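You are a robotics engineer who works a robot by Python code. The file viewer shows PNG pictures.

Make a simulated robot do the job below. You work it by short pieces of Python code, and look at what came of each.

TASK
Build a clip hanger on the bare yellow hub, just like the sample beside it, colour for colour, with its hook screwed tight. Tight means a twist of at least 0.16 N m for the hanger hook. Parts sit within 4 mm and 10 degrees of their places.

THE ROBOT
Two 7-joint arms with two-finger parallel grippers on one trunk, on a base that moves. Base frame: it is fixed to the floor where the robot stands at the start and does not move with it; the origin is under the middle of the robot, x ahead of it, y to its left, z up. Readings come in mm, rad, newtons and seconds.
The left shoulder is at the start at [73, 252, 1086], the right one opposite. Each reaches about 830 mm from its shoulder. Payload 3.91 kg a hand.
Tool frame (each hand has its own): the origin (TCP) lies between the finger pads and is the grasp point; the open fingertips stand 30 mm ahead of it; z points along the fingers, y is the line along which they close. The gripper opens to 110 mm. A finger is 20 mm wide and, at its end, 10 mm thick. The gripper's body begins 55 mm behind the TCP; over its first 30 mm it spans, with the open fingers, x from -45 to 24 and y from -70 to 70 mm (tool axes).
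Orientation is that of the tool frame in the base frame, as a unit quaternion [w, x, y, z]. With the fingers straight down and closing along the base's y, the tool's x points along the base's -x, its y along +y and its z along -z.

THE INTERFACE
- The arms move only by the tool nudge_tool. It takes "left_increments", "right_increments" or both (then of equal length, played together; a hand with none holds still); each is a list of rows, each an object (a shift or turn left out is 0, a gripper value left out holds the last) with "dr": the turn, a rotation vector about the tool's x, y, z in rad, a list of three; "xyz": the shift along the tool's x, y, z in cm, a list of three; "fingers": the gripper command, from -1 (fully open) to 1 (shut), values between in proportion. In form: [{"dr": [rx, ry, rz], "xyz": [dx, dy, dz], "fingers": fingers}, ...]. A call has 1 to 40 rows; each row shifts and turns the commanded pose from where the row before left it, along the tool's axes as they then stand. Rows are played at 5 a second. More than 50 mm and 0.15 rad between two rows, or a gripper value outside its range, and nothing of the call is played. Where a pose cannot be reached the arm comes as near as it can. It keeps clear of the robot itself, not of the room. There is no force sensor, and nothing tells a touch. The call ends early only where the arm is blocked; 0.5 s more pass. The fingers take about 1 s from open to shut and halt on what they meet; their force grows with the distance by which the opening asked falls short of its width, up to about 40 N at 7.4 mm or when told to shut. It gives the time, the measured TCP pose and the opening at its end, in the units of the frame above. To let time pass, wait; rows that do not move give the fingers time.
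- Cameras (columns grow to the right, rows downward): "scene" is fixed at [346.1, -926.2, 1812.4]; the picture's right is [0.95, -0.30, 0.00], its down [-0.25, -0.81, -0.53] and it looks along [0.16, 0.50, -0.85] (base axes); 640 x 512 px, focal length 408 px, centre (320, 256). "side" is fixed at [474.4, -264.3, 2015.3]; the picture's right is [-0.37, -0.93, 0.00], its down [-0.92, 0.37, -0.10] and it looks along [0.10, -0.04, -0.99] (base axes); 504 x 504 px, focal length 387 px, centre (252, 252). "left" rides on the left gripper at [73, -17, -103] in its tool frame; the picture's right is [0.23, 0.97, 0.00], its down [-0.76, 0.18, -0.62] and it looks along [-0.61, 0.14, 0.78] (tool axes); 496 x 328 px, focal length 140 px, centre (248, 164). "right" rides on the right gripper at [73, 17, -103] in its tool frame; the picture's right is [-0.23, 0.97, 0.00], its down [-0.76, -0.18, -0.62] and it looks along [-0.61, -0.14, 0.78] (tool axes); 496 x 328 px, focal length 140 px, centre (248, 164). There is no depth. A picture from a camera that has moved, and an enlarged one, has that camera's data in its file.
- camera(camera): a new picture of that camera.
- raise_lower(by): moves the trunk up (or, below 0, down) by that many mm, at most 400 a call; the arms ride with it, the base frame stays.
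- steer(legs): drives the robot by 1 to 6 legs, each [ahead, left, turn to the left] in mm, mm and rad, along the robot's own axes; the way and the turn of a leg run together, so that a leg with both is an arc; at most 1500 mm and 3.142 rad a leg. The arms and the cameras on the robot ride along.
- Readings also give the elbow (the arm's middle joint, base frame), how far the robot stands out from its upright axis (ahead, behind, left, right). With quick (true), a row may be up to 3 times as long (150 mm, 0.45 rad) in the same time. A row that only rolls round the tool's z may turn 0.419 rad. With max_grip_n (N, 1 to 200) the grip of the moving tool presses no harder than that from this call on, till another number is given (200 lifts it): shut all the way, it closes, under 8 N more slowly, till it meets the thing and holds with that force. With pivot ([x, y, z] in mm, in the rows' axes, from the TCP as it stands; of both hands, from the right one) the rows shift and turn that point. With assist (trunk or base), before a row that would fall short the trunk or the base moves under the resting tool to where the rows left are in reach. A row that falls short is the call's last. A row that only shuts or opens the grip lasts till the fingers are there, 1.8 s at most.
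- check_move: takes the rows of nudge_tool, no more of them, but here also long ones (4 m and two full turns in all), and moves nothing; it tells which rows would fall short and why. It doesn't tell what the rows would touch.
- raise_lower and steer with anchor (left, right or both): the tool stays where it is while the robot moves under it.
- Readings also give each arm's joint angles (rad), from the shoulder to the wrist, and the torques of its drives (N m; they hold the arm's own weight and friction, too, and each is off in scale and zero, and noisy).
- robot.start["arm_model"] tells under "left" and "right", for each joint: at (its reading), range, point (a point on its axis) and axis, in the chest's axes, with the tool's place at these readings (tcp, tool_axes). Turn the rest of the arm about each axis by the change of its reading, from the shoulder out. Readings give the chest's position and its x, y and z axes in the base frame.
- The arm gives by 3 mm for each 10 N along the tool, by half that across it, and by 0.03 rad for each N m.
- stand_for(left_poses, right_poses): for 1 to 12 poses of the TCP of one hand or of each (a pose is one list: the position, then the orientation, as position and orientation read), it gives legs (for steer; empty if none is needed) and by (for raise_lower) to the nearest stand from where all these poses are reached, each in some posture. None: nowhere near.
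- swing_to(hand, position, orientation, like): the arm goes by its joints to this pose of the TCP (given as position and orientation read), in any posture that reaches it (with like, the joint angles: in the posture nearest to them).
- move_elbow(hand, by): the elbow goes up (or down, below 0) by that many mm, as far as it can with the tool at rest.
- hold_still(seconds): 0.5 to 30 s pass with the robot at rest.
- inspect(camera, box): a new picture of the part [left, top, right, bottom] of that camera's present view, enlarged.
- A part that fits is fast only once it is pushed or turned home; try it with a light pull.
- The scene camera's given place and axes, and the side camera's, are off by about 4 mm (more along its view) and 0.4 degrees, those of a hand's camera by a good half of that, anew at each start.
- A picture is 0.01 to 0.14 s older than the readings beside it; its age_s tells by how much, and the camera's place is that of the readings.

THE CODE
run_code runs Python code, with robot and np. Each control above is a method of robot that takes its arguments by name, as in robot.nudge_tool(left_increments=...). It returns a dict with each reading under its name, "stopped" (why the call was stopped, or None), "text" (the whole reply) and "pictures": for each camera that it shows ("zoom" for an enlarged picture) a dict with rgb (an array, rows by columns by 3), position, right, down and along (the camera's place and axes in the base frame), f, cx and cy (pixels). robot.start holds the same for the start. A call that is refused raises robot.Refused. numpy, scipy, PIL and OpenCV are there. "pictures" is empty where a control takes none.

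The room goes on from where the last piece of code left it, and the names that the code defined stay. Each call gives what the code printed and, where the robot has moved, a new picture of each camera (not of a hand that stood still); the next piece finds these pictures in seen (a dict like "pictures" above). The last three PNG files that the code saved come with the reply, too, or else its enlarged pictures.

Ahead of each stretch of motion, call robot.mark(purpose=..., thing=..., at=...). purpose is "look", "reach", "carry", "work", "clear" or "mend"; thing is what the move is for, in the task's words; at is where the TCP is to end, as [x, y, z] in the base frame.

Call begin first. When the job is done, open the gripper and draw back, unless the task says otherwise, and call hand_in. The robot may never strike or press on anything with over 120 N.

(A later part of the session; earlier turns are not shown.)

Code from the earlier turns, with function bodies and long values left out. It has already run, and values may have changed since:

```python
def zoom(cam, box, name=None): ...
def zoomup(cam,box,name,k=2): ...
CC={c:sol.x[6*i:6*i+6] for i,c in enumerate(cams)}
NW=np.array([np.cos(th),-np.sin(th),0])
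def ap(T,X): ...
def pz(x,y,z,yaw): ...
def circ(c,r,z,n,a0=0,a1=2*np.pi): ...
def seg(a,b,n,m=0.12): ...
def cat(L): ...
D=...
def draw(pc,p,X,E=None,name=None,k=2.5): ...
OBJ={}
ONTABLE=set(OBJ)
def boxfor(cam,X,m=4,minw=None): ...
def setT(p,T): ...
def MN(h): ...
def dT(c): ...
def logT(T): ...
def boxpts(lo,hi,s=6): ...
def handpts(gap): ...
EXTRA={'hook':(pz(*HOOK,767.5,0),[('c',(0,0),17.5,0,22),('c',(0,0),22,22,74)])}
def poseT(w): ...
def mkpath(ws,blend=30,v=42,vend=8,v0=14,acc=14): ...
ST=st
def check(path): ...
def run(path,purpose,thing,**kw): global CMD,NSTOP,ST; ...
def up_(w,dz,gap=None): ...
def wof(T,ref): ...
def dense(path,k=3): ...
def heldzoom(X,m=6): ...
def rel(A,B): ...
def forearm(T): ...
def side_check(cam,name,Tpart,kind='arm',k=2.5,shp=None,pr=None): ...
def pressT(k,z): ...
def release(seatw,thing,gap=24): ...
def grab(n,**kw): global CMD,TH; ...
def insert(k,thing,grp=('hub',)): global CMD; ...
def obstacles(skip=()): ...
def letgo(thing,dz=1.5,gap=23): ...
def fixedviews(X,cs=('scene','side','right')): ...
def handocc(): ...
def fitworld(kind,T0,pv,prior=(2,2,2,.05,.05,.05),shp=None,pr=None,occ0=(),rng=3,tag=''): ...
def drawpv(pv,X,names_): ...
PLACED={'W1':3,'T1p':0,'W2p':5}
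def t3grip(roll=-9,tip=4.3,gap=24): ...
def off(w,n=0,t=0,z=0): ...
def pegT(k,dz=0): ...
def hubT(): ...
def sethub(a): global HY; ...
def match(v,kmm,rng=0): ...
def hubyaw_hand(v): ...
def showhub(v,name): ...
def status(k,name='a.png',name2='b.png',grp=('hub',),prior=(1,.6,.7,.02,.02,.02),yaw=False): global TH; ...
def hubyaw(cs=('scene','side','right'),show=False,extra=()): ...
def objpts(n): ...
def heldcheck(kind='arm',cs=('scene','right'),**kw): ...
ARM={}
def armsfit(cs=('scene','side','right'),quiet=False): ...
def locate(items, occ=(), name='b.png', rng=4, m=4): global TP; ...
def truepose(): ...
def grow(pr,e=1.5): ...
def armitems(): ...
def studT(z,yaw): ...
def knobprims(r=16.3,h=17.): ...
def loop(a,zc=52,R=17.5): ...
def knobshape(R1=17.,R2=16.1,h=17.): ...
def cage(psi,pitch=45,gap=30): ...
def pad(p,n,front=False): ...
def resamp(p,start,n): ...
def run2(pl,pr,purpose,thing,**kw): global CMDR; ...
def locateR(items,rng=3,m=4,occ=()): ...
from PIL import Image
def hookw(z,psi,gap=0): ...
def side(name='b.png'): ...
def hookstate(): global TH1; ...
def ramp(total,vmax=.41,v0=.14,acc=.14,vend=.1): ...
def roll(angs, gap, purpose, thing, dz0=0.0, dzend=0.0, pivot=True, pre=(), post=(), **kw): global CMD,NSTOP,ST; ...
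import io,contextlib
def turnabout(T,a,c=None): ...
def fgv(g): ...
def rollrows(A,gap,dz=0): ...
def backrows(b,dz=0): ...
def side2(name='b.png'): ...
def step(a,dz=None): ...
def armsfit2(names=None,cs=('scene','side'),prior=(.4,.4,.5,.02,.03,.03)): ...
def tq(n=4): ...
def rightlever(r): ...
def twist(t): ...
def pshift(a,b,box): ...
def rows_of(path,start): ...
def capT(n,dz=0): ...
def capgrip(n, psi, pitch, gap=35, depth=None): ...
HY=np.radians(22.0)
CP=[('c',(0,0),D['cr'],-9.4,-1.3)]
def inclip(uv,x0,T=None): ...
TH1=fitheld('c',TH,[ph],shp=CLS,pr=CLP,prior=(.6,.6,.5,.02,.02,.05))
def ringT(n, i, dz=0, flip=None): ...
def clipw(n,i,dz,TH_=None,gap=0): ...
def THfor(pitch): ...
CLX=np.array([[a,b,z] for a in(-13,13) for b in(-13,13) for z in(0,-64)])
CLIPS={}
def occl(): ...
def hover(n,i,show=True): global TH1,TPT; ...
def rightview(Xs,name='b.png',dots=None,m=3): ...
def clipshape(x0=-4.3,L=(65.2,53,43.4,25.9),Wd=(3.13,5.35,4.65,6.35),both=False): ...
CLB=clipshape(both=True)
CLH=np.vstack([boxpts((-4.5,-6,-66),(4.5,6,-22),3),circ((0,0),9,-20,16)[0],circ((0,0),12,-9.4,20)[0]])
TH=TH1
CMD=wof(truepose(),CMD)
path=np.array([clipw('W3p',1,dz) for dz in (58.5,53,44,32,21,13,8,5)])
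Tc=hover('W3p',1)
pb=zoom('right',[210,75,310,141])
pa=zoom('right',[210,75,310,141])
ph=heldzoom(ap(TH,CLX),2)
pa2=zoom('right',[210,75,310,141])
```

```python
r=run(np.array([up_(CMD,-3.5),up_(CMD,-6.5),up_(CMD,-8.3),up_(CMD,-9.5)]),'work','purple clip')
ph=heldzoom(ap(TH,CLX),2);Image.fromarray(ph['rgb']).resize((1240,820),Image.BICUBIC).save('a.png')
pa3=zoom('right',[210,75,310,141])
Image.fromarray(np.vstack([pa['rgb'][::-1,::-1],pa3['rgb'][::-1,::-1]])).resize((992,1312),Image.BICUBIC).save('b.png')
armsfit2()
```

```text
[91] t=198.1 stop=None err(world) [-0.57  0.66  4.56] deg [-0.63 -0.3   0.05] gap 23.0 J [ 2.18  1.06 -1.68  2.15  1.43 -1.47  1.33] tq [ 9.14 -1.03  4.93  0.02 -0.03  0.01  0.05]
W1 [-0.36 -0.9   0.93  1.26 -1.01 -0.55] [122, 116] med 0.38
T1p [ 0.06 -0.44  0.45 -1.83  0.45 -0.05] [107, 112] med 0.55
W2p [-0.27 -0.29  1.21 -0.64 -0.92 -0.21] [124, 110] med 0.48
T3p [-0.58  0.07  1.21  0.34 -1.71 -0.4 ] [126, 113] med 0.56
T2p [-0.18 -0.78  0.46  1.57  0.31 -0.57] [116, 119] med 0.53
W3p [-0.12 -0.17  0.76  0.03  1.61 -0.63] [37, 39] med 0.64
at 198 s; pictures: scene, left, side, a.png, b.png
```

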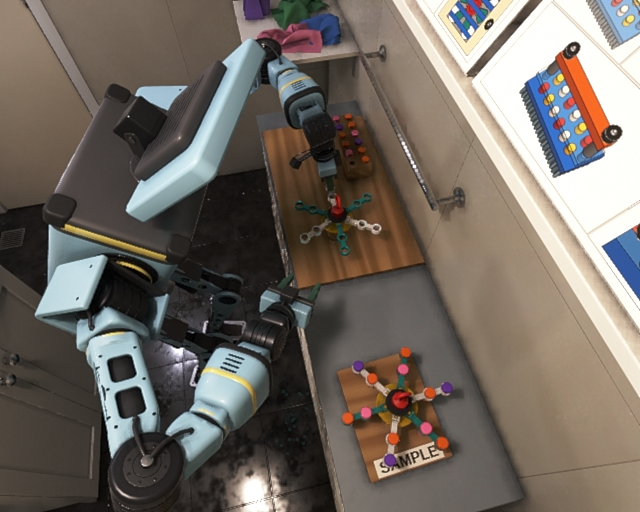

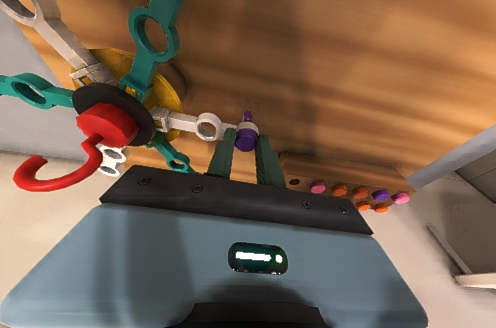

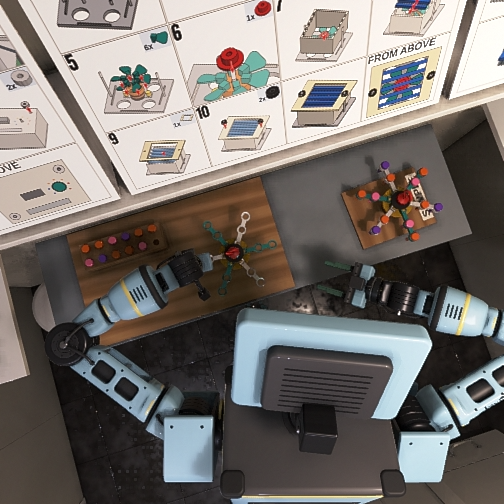

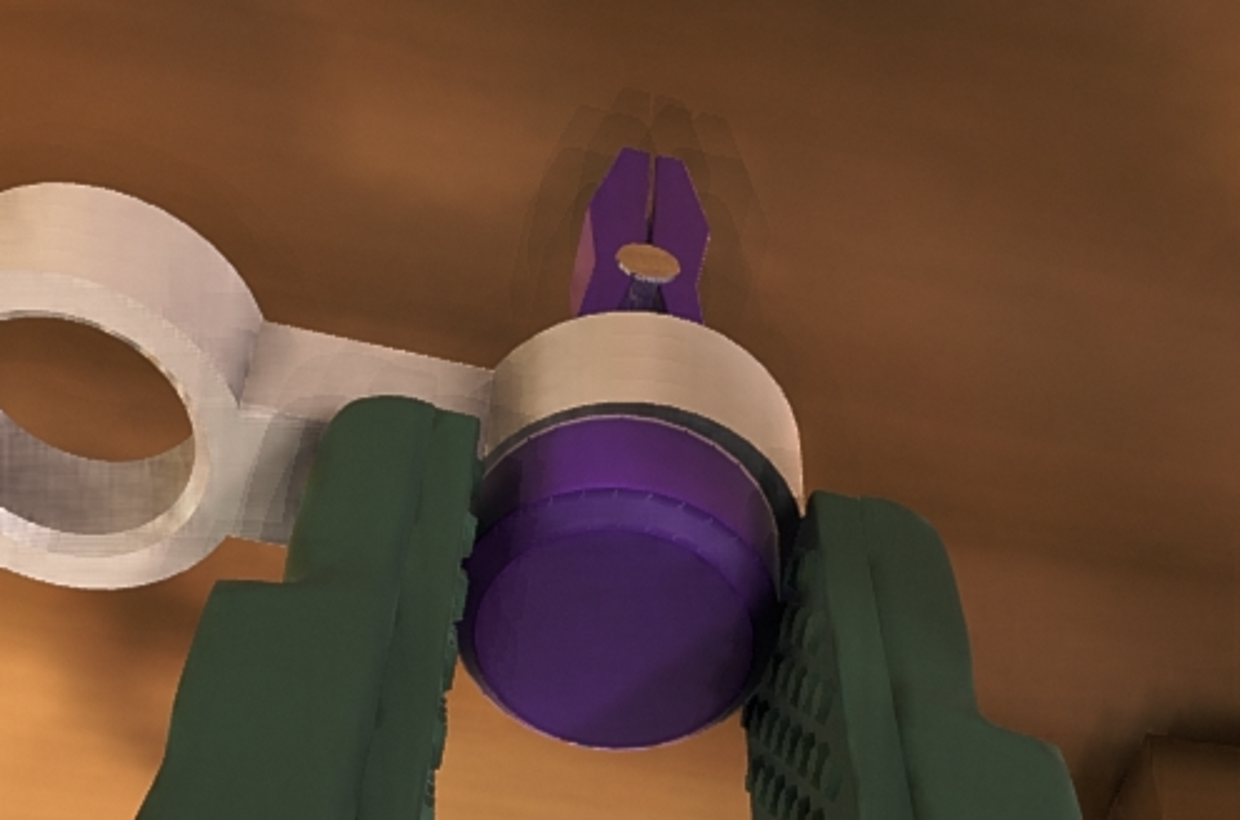

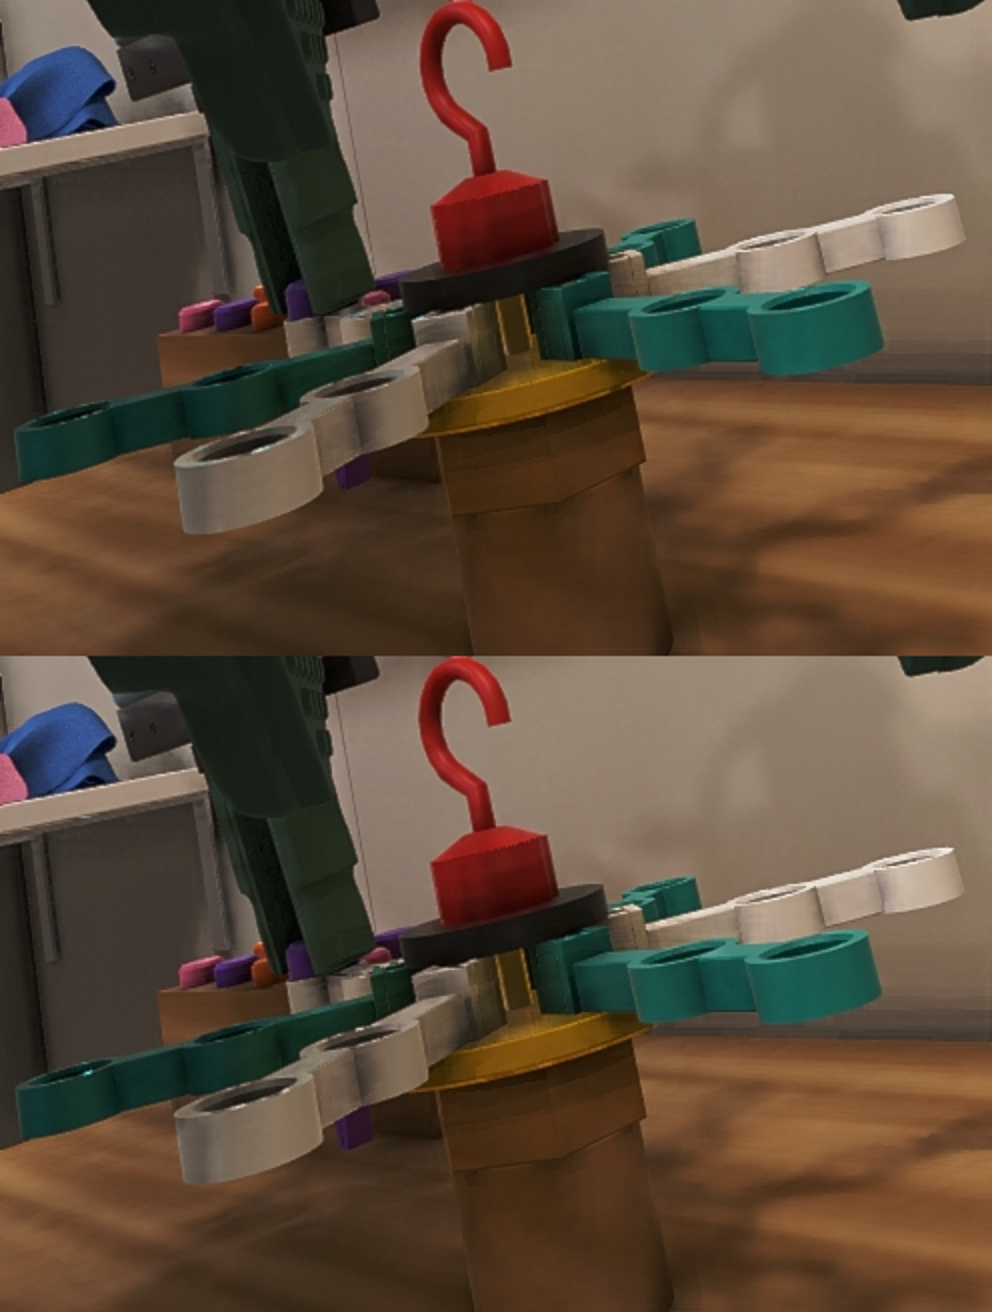

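```python
r=run(np.array([up_(CMD,3.5),up_(CMD,6.5),up_(CMD,8.7)]),'work','purple clip')
ph=heldzoom(ap(TH,CLX),2);Image.fromarray(ph['rgb']).resize((1240,820),Image.BICUBIC).save('a.png')
pa4=zoom('right',[210,75,310,141])
Image.fromarray(np.vstack([pa3['rgb'][::-1,::-1],pa4['rgb'][::-1,::-1]])).resize((992,1312),Image.BICUBIC).save('b.png')
armsfit2()
```

```text
[92] t=198.9 stop=None err(world) [ 1.33  0.66 -0.34] deg [-0.26 -0.1  -0.04] gap 23.0 J [ 2.19  1.06 -1.67  2.14  1.44 -1.49  1.33] tq [13.04 -1.97  6.74 -0.12 -0.02 -0.08  0.03]
W1 [-0.25 -0.43  0.37  0.49 -0.27 -0.35] [125, 117] med 0.39
T1p [-0.09 -0.61  0.27 -1.06 -0.1   0.23] [106, 112] med 0.55
W2p [-0.17 -0.55  0.7   0.3  -0.16  0.08] [126, 112] med 0.51
T3p [-0.36  0.17  0.63  0.35 -0.21 -0.17] [127, 114] med 0.57
T2p [-0.27 -0.37  0.3   0.8  -0.26 -0.36] [114, 118] med 0.49
W3p [-0.28 -0.14  0.82  0.1   0.01 -0.51] [43, 37] med 0.52
at 199 s; pictures: scene, left, side, a.png, b.png
```

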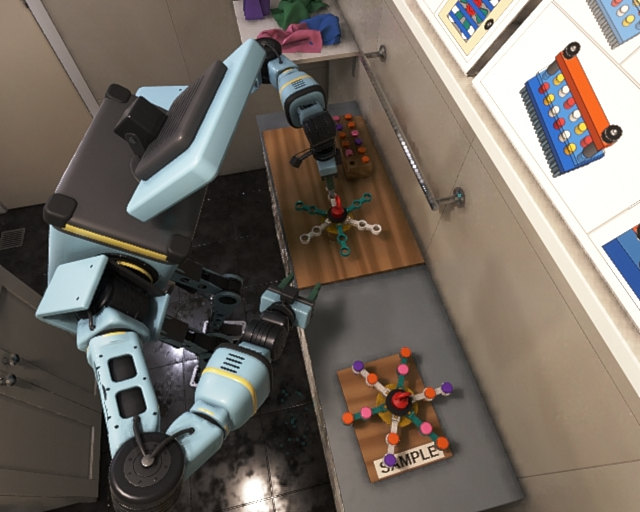

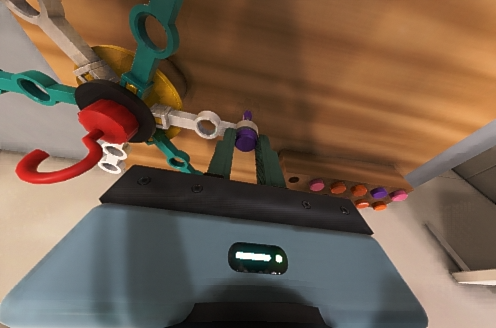

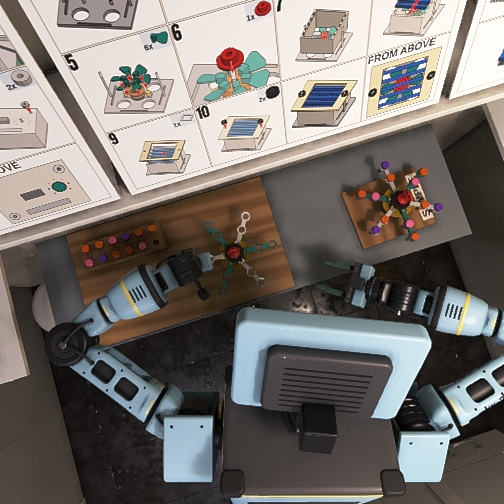

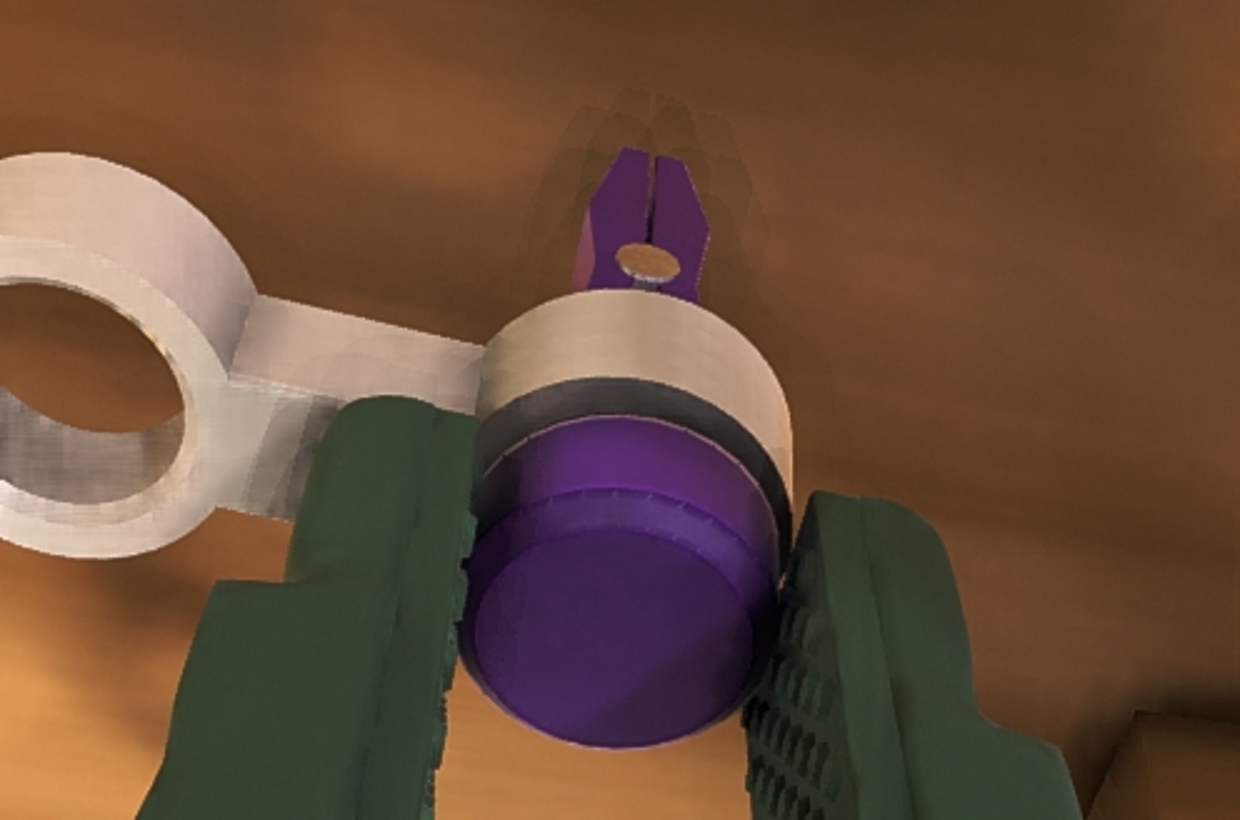

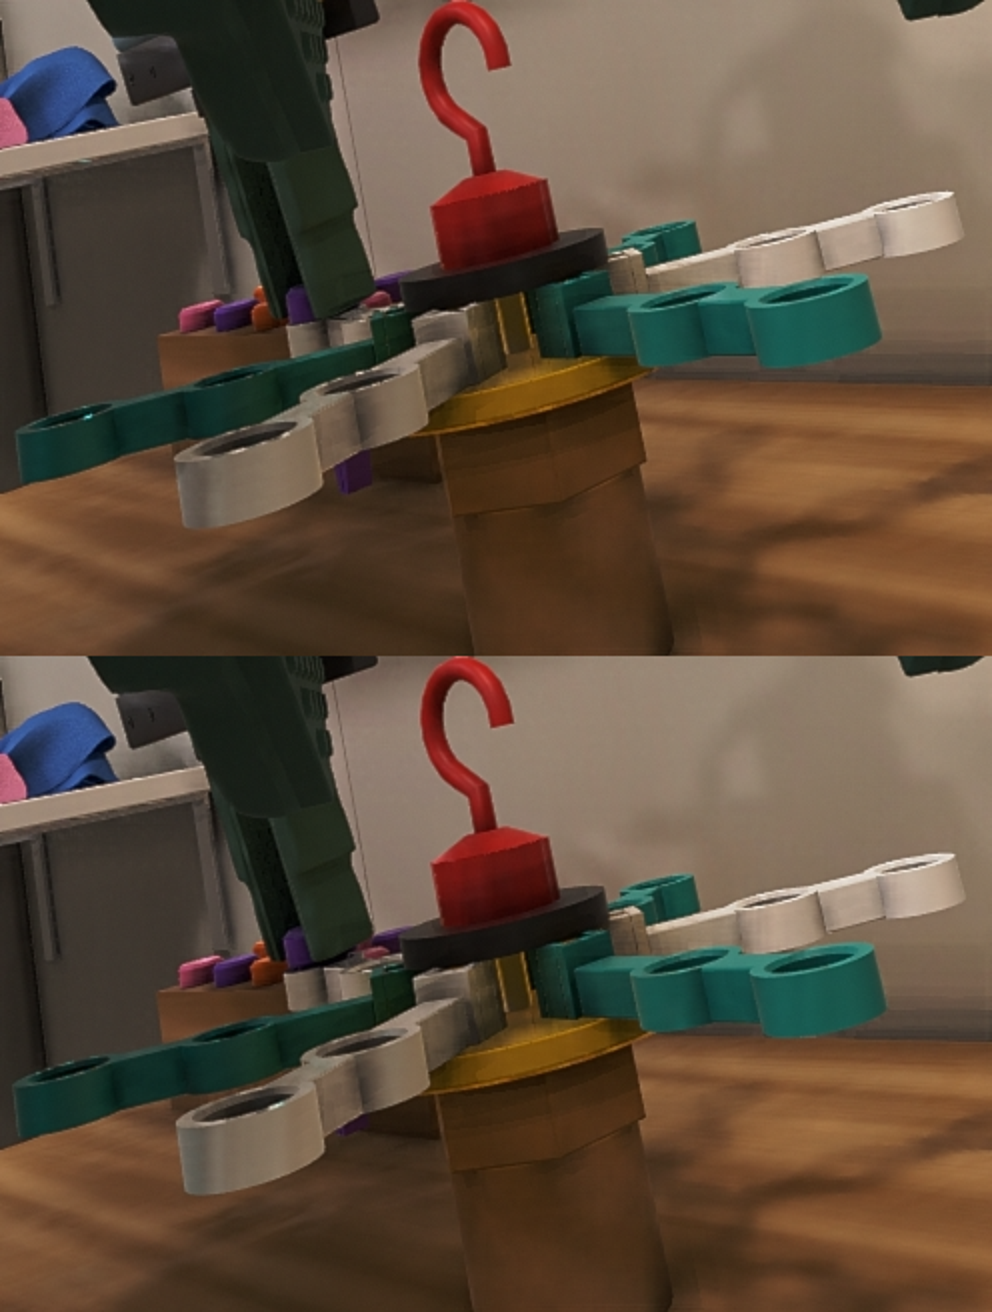

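```python
r=run(np.array([up_(CMD,-2.4),up_(CMD,-2.4,32)]),'clear','purple clip')
COL=dict(cF0='purple',cF1='pink',cF2='orange',cF3='orange',cF4='purple',cF5='pink',cB0='orange',cB1='orange',cB2='purple',cB3='pink',cB4='orange',cB5='orange')
FILLED={('W3p',1):'cF0'}
CLO=[('c',(0,0),12,-9.4,1.3),('b',(-4.5,-6.3,-66),(4.5,6.3,-9.4))]
def syncclips():
    for (n,i) in FILLED: T,_=ringT(n,i);CLIPS[(n,i)]=T;EXTRA[f'{n}.{i}']=(T,CLO)
syncclips()
def cl_(P,held=None,gap=None):
    O=obstacles();res={}
    for i,w in enumerate(P):
        T=poseT(w);Hp={k:ap(T,X) for k,X in handpts(max(w[6] if gap is None else gap,0)).items()}
        if held is not None: Hp['held']=ap(T,held)
        Hp['forearm']=forearm(T)
        for k,X in Hp.items():
            lo=X[:,2].min()
            for n,f in O.items():
                if k in('forearm','wrist') and n not in('wall','rail','hook'): continue
                if lo>900 and n not in('wall','rail','hook'): continue
                d=f(X).min()
                if d<res.get((k,n),(1e9,))[0]: res[(k,n)]=(round(float(d),1),i)
    return res
def route(start,goal,lift0,lift1,held=None,gap=None,b0=12,b1=10,v0=9,want=14,wantrail=22):
    a=up_(start,lift0);b=up_(goal,lift1);best=None
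    d=b[:2]-a[:2];nrm=np.array([-d[1],d[0]])/np.linalg.norm(d)
    if nrm@NW[:2]>0: nrm=-nrm      # + is toward the robot
    ends=cl_(np.array([a,b]),held,gap)
    for o,f,dz in sorted([(o,f,dz) for o in(0,25,-25,50,-50,80,110) for f in((.5,) if o==0 else(.5,.3,.7)) for dz in(4,20)],key=lambda t:abs(t[0])+t[2]*.8+abs(t[1]-.5)*10):
        m=a+(b-a)*f;m[:2]+=nrm*o;m[2]=max(m[2],min(a[2],b[2]))+dz
        p=mkpath([start,a,m,b,goal],blend=[b0,80,b1],v=42,v0=v0,acc=12,vend=7)
        P=dense(p,2);far=np.array([min(np.linalg.norm(w[:2]-start[:2]),np.linalg.norm(w[:2]-goal[:2]))>6 for w in P])
        res=cl_(P[far],held,gap)
        sc=min(v[0]-min(wantrail if k[1] in('rail','wall') else want,ends.get(k,(99,))[0]-2.5) for k,v in res.items())
        if best is None or sc>best[0]: best=(sc,p,(o,f,dz),res)
        if sc>=0: break
    sc,p,par,res=best
    print('route',par,'rows',len(p),'score',round(sc,1),{f'{a}-{b}':v[0] for (a,b),v in sorted(res.items(),key=lambda t:t[1][0]) if v[0]<(30 if b=='rail' else 16)})
    rr=rows_of(p,start);assert max(np.linalg.norm(q['dr']) for q in rr)<.15 and max(np.linalg.norm(q['xyz']) for q in rr)<5
    return p,sc
import time
t0=time.time();g=capgrip('cF1',-4,8,32);path,sc=route(CMD,up_(g,14),24,14,b0=10);print(time.time()-t0);print(path);check(path)
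ph=heldzoom(ap(TH,CLX),2);Image.fromarray(ph['rgb']).resize((1240,820),Image.BICUBIC).save('a.png')
```

```text
[93] t=199.6 stop=None err(world) [ 1.83  2.16 -0.44] deg [-0.26 -0.1  -0.04] gap 31.7 J [ 2.18  1.06 -1.67  2.14  1.43 -1.48  1.33] tq [13.16 -1.65  6.92  0.29 -0.02 -0.03  0.04]
route (0, 0.5, 20) rows 9 score 3.1 {}
0.6222772598266602
[[ 614.77 -142.46  899.78   -7.92    8.38   -0.15   32.  ]
 [ 618.34 -138.11  915.75   -7.8     8.37   -0.15   32.  ]
 [ 636.31 -116.2   918.58   -7.16    8.3    -0.12   32.  ]
 [ 659.31  -88.16  919.58   -6.36    8.23   -0.09   32.  ]
 [ 682.05  -60.43  914.18   -5.56    8.15   -0.06   32.  ]
 [ 703.95  -33.74  902.91   -4.79    8.08   -0.03   32.  ]
 [ 719.87  -14.33  893.45   -4.23    8.02   -0.01   32.  ]
 [ 726.26   -6.54  881.69   -4.      8.     -0.     32.  ]
 [ 726.34   -6.44  875.6    -4.      8.      0.     32.  ]]
check: every row is in reach
at 200 s; pictures: scene, left, side, a.png
```

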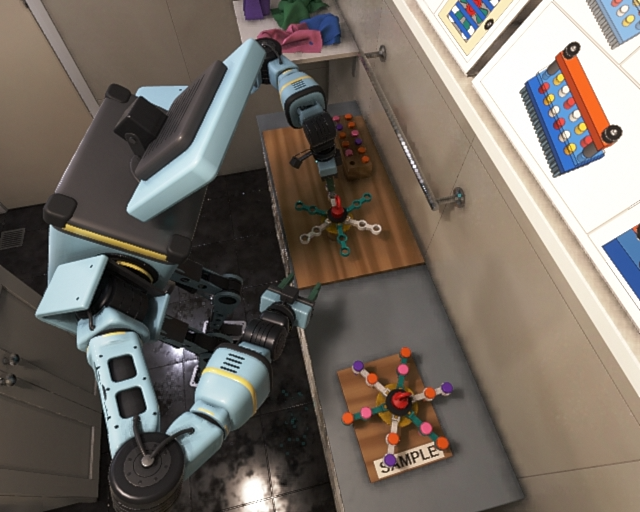

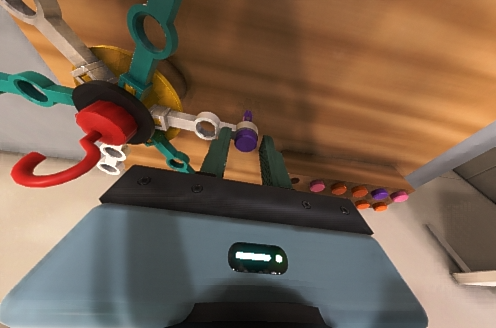

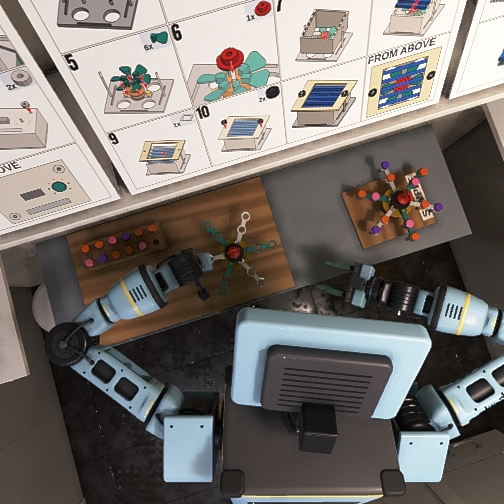

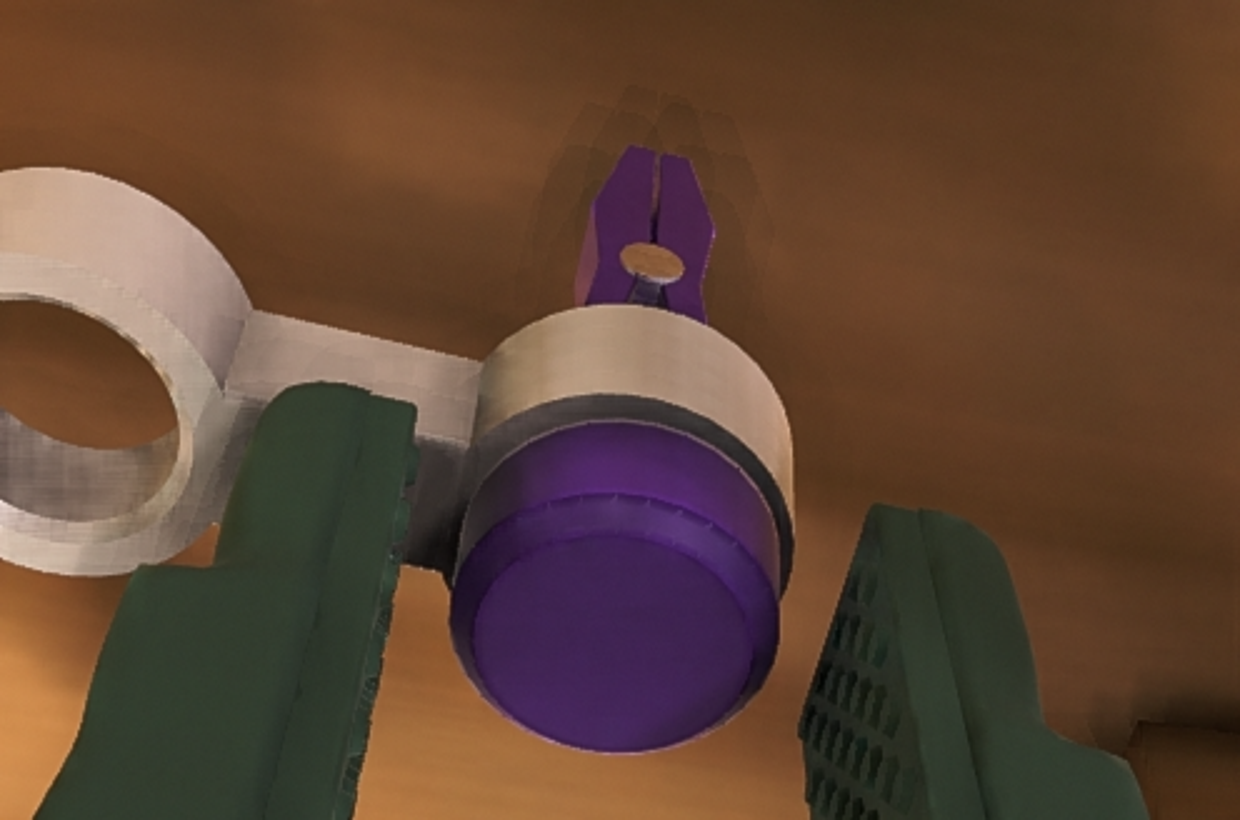

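```python
def capfit(n):
    # true tool pose from the caps in view, then the target cap itself
    global CMD
    near=sorted([m for m in ONTABLE if m[0]=='c'],key=lambda m:np.linalg.norm(OBJ[m]['p'][:2]-OBJ[n]['p'][:2]))[:5]
    cs=cat([circ((0,0),D['cr'],-1.3,40),circ((0,0),D['cr'],-9.4,30)]);cs[0][:40,2]=-0.7-0.6*cs[0][:40,0]/12
    it=[(pz(*capT(m)[:3,3],np.radians(CMD[3])),cs,CP) for m in near]
    pv=locate(it,m=3);w=wof(truepose(),CMD);w[6]=CMD[6]
    p=pv[0][0];pc=setT(p,truepose()@MN('left')@dT(CC['left']));draw(pc,p,pv[0][1],name='a.png')
    return w
def grip(n,psi,pitch):
    global CMD,TH
    w=capfit(n);assert np.abs(w[:3]-CMD[:3]).max()<4.5
    CMD=w;g=capgrip(n,psi,pitch,32)
    run(np.array([CMD+(g-CMD)*s for s in (.45,.85,1)]+[up_(g,0,0)]),'reach',COL[n]+' clip')
    assert 22<ST['left_finger_gap']<24.5
    TH=np.linalg.inv(poseT(CMD))@pz(*capT(n)[:3,3],np.radians(-th_deg));ONTABLE.discard(n)
th_deg=4.25
r=run(path,'reach','pink clip')
w=capfit('cF1')
```

```text
[94] t=201.7 stop=None err(world) [ 0.56  2.54 -0.8 ] deg [-0.05 -0.26 -0.37] gap 31.7 J [ 2.13  1.26 -1.67  1.76  1.46 -1.39  0.81] tq [12.85 -0.43  7.48  0.74 -0.05  0.07  0.09]
locate: vs reading [-0.15 -1.12 -0.23] sd [0.12 0.09 0.21] n [55, 36, 55, 22] med 0.69 true-cmd [ 0.95  1.62 -1.04 -0.3   0.28  0.01]
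at 202 s; pictures: scene, left, side, a.png
```

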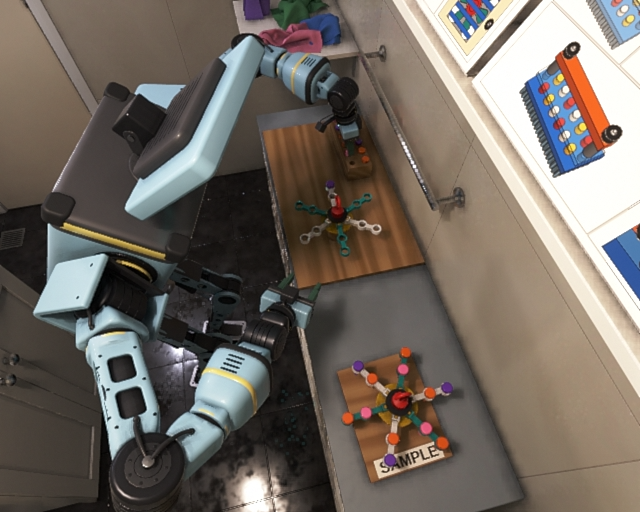

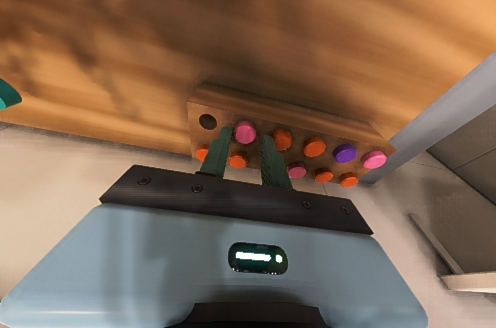

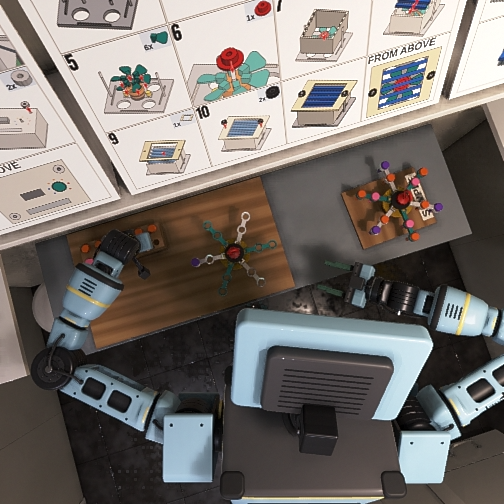

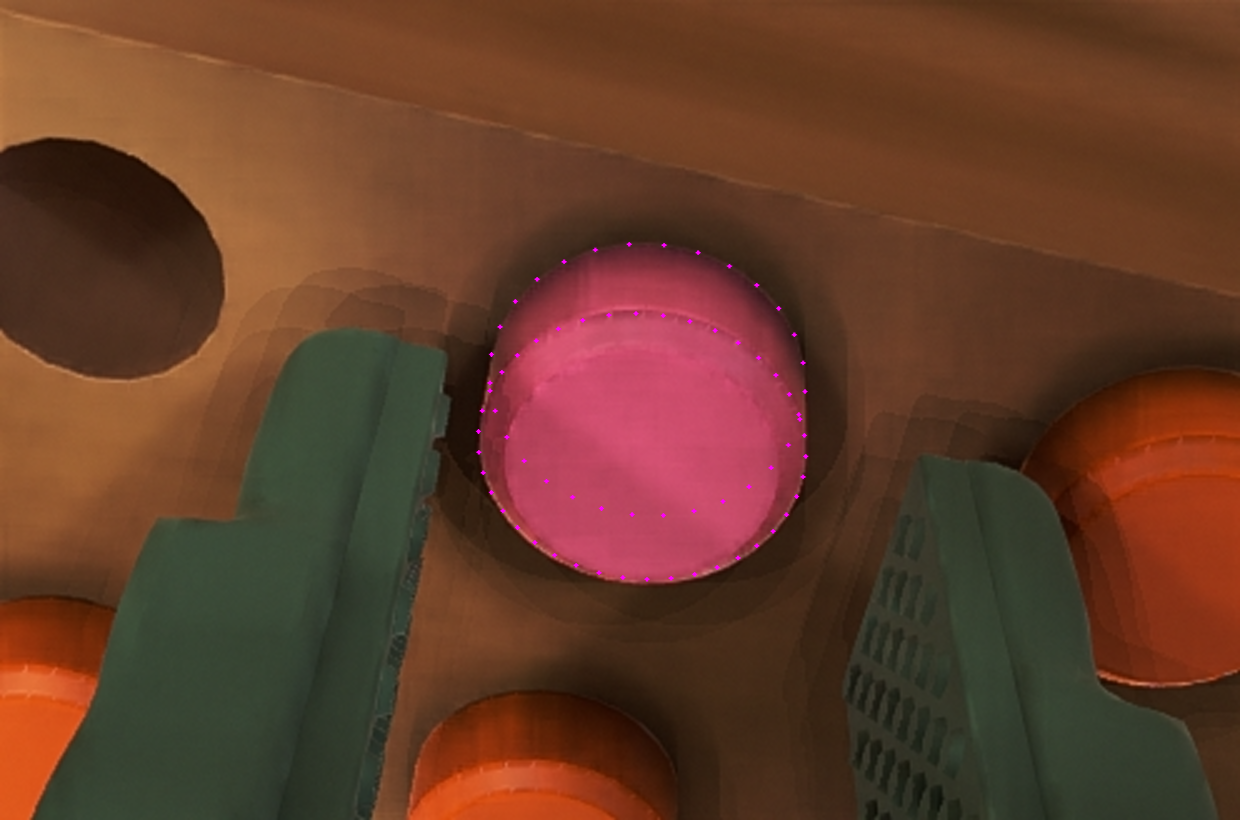

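```python
def armsq():
    s=io.StringIO()
    with contextlib.redirect_stdout(s): armsfit2()
    syncclips();E=np.array([rel(pegT(k),ARM[n]) for n,k in PLACED.items()])
    print('hub',round(np.degrees(HY)+E[:,5].mean(),2),'yaws',E[:,5]-E[:,5].mean(),'droop',E[:,4],'z',E[:,2])
def plancarry(n,i):
    armsq();H=clipw(n,i,62.5)
    p,sc=route(CMD,H,76,15,held=ap(TH,CLH),gap=24,b0=14,b1=10,v0=8);print('hover',H);check(p);return p,sc
grip('cF1',-4,8)
path,sc=plancarry('T1p',0);print(path)
```

```text
locate: vs reading [-0.14 -1.12 -0.23] sd [0.12 0.09 0.21] n [55, 36, 55, 22] med 0.68 true-cmd [ 0.95  1.62 -1.04 -0.3   0.27  0.01]
[95] t=203.3 stop=None err(world) [ 0.66 -0.16  0.3 ] deg [0.27 0.19 0.23] gap 22.7 J [ 2.1   1.24 -1.68  1.75  1.45 -1.37  0.83] tq [13.43 -1.14  7.46  0.27  0.06 -0.03  0.06]
hub 21.83 yaws [-0.19  0.41  0.22  0.03 -0.17 -0.31] droop [-0.3  -0.12 -0.22 -0.34 -0.29 -0.1 ] z [0.32 0.27 0.62 0.43 0.32 0.84]
route (25, 0.3, 20) rows 15 score 0.7 {'held-rack': 14.7}
hover [ 672.1  -227.44  952.79  -67.51    8.     -0.      0.  ]
check: every row is in reach
[[ 726.34   -6.44  869.56   -4.      8.      0.      0.  ]
 [ 726.34   -6.44  889.45   -4.      8.      0.      0.  ]
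 [ 726.34   -6.44  921.28   -4.      8.      0.      0.  ]
 [ 716.95  -20.41  944.33   -8.41    8.     -0.      0.  ]
 [ 703.72  -40.31  953.79  -14.68    8.     -0.      0.  ]
 [ 693.18  -61.39  961.02  -21.1     8.     -0.      0.  ]
 [ 686.31  -83.81  965.19  -27.63    8.     -0.      0.  ]
 [ 682.45 -107.06  966.87  -34.19    8.     -0.      0.  ]
 [ 680.34 -130.7   967.11  -40.74    8.     -0.      0.  ]
 [ 678.32 -154.36  967.28  -47.28    8.     -0.      0.  ]
 [ 676.31 -178.02  967.44  -53.83    8.     -0.      0.  ]
 [ 674.29 -201.68  967.61  -60.38    8.     -0.      0.  ]
 [ 672.8  -219.14  967.73  -65.21    8.     -0.      0.  ]
 [ 672.1  -227.38  959.75  -67.49    8.     -0.      0.  ]
 [ 672.1  -227.44  952.79  -67.51    8.     -0.      0.  ]]
at 203 s; pictures: scene, left, side, a.png
```

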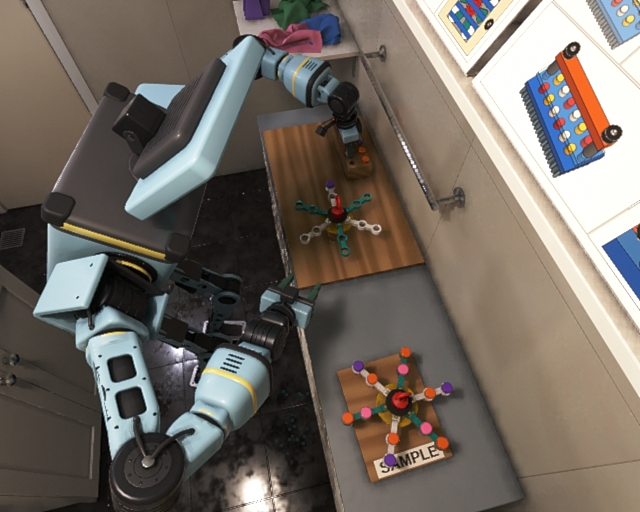

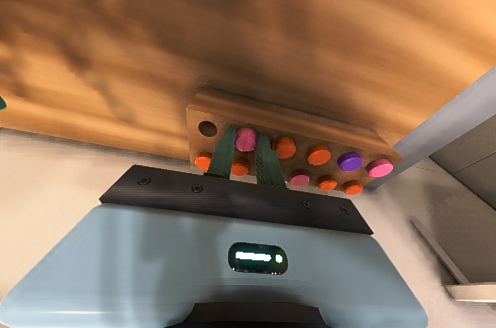

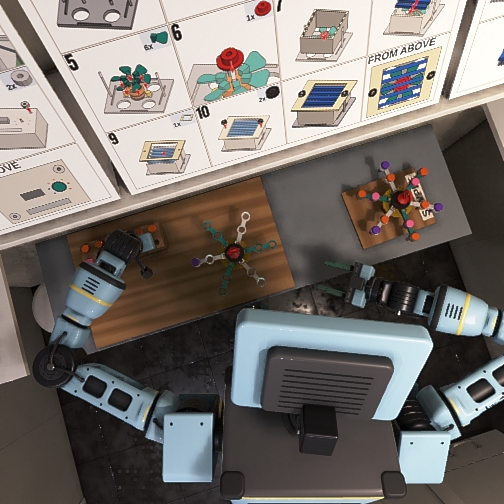

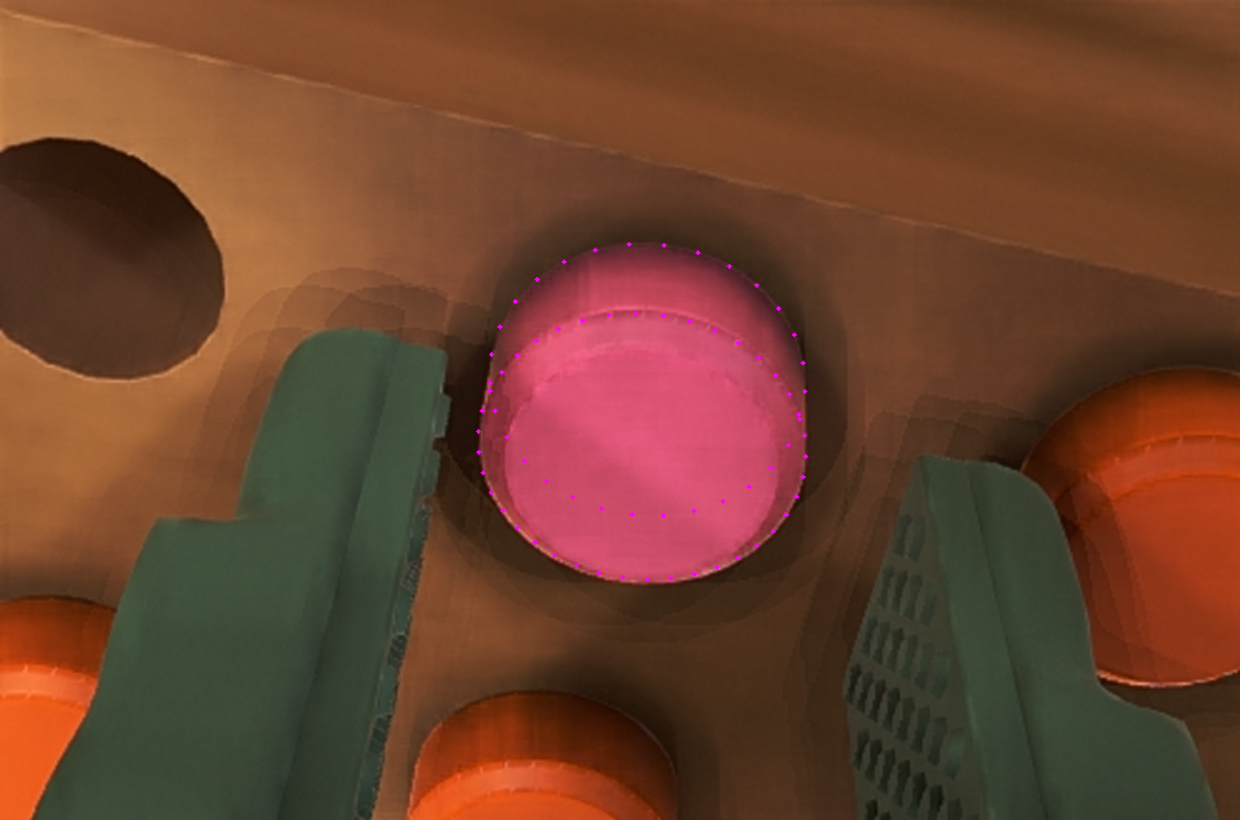

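```python
def plancarry(n,i,**kw):
    global CMD
    armsq();H=clipw(n,i,62.5);c=CMD.copy()
    L=np.array([up_(c,z) for z in (7,23,45,66)]);CMD=L[-1]
    try: p,sc=route(L[-1],H,16,15,held=ap(TH,CLH),gap=24,b0=14,b1=10,v0=24,**kw)
    finally: CMD=c
    p=np.vstack([L,p]);print('hover',H);check(p);return p,sc
path,sc=plancarry('T1p',0);print(path[:7])
r=run(path,'carry','pink clip')
Tc=hover('T1p',0)
pcR,pR=rightview(ap(Tc,CLX),dots=ap(Tc,CLB[0]))
```

```text
hub 21.82 yaws [-0.18  0.42  0.21  0.03 -0.16 -0.32] droop [-0.32 -0.12 -0.25 -0.41 -0.29 -0.11] z [0.31 0.27 0.6  0.35 0.31 0.84]
route (0, 0.5, 4) rows 13 score 5.7 {}
hover [ 672.09 -227.44  952.8   -67.51    8.      0.      0.  ]
check: every row is in reach
[[726.34  -6.44 868.6   -4.     8.     0.     0.  ]
 [726.34  -6.44 884.6   -4.     8.     0.     0.  ]
 [726.34  -6.44 906.6   -4.     8.     0.     0.  ]
 [726.34  -6.44 927.6   -4.     8.     0.     0.  ]
 [724.81 -12.68 944.37  -5.79   8.     0.     0.  ]
 [720.27 -31.18 947.2  -11.11   8.     0.     0.  ]
 [714.97 -52.77 950.35 -17.31   8.     0.     0.  ]]
[96] t=207.1 stop=None err(world) [ 0.51  0.04 -0.1 ] deg [-0.13  0.1   0.31] gap 22.7 J [ 2.22  0.8  -1.57  1.75  1.65 -1.5   0.15] tq [17.03 -0.76  7.33 -0.11  0.06  0.15  0.06]
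held shift [-0.86 -0.12 -0.12] deg [-0.47  0.14 -2.12] sd [0.22 0.1  0.31 0.17 0.13 1.55] n 92 med 0.78
locate: vs reading [-0.1   0.04 -1.33] sd [0.11 0.08 0.14] n [104, 118, 48, 23, 71, 97] med 0.6 true-cmd [ 0.54 -0.21  1.39  0.24  0.09  0.14]
cap vs seat [-0.42  0.26 63.78 -0.61  0.05 -1.9 ] tip [-0.48 -0.42 -0.22]
at 207 s; pictures: scene, left, side, a.png, b.png
```

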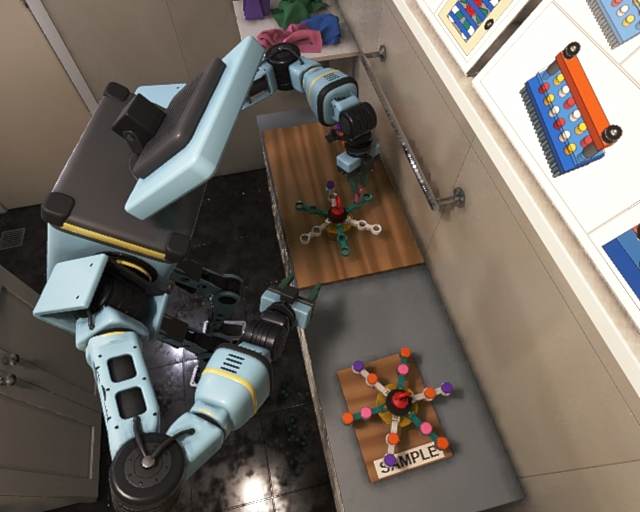

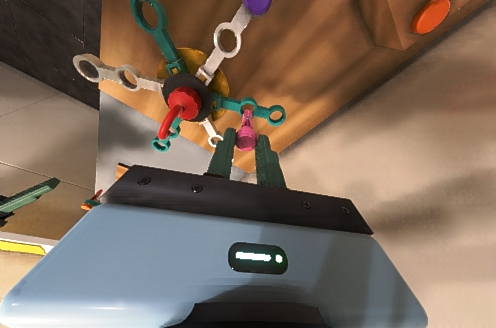

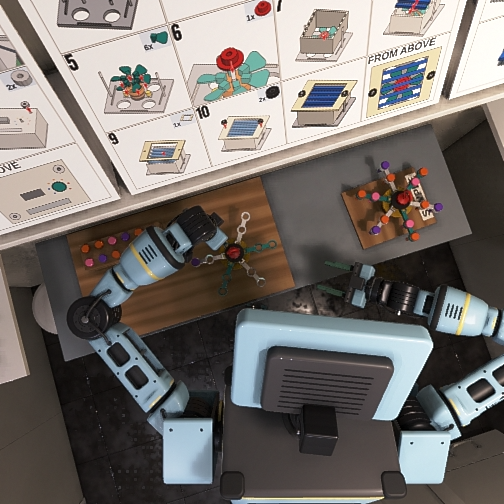

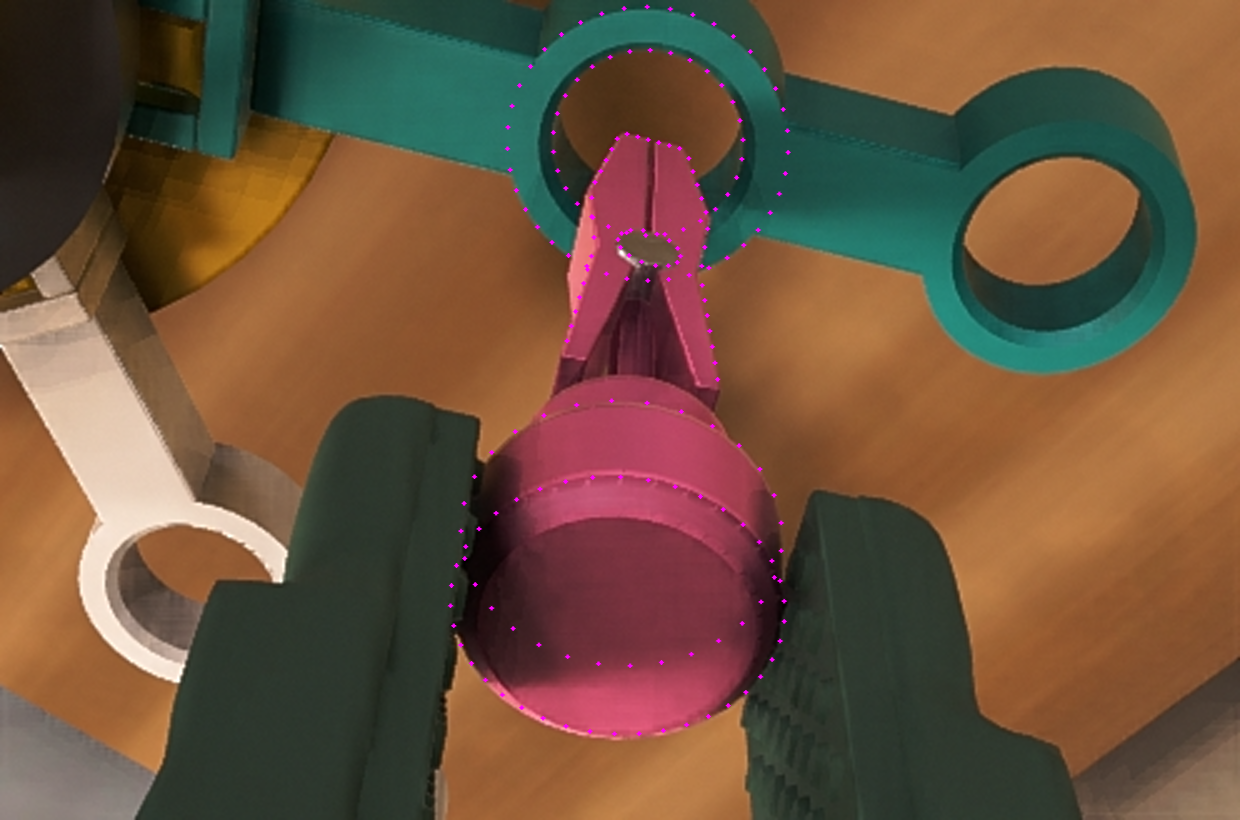

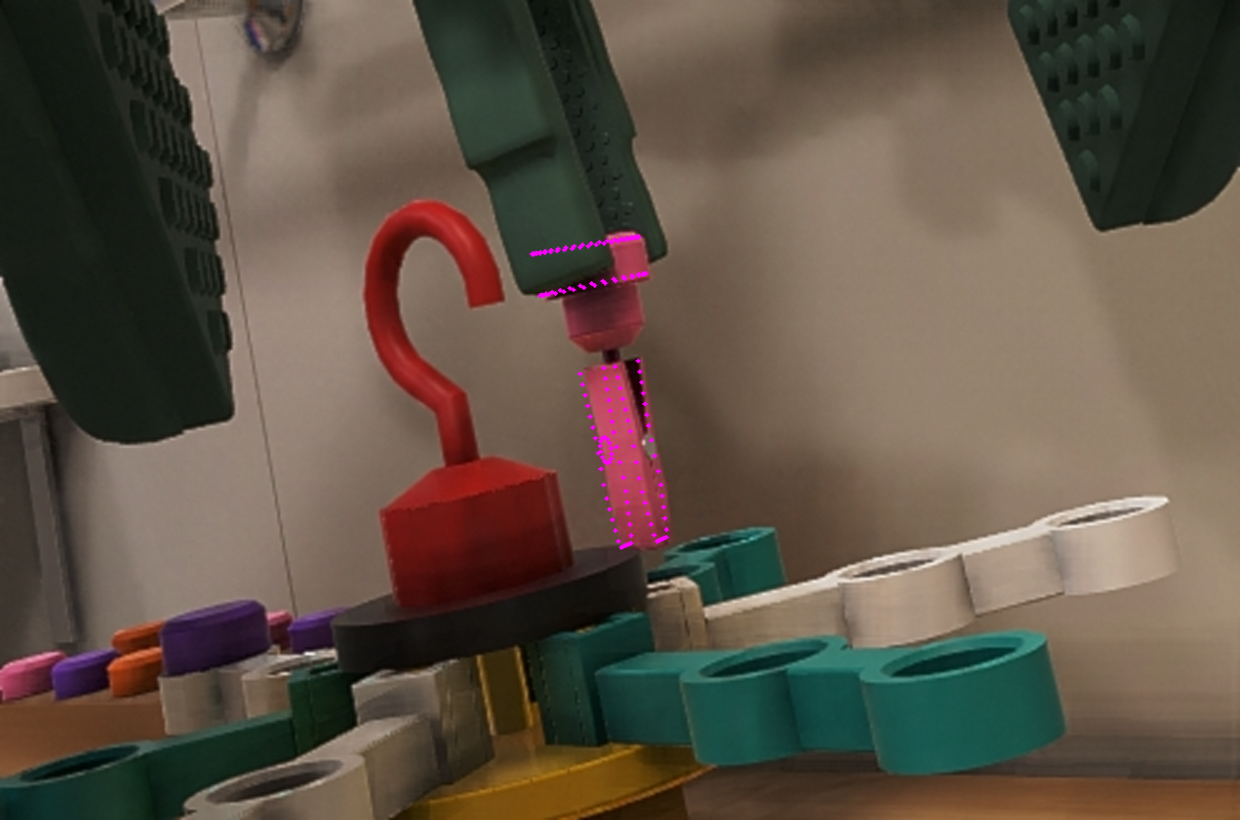

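```python
def lower(n,i,name):
    global TH,CMD
    e=logT(np.linalg.inv(TH)@TH1);e[5]*=.5;TH=TH@dT(e)
    CMD=wof(truepose(),CMD);CMD[6]=0
    z0=rel(ringT(n,i)[0],poseT(CMD)@TH)[2];assert 57<z0<68
    p=np.array([clipw(n,i,dz) for dz in (min(z0-2.5,59),52,41,28,17,9,3.5,0.8,-0.6)])
    res=cl_(p,gap=24);print({f'{a}-{b}':v[0] for (a,b),v in res.items() if v[0]<12 and b!=n})
    run(p,'carry',COL[name]+' clip')
    ph=heldzoom(ap(TH,CLX),2);Image.fromarray(ph['rgb']).resize((992,656),Image.BICUBIC).save('a.png')
    p=zoom('right',[210,75,310,141]);Image.fromarray(p['rgb'][::-1,::-1]).resize((1240,820),Image.BICUBIC).save('b.png')
lower('T1p',0,'cF1')
```

```text
{'body-hook': 7.0}
[97] t=209.1 stop=None err(world) [-0.67 -0.56  2.19] deg [ 0.03 -0.48 -0.01] gap 22.7 J [ 2.13  0.8  -1.63  1.77  1.54 -1.39  0.19] tq [13.5  -0.98  5.74  0.33  0.07  0.19  0.04]
at 209 s; pictures: scene, left, side, a.png, b.png
```

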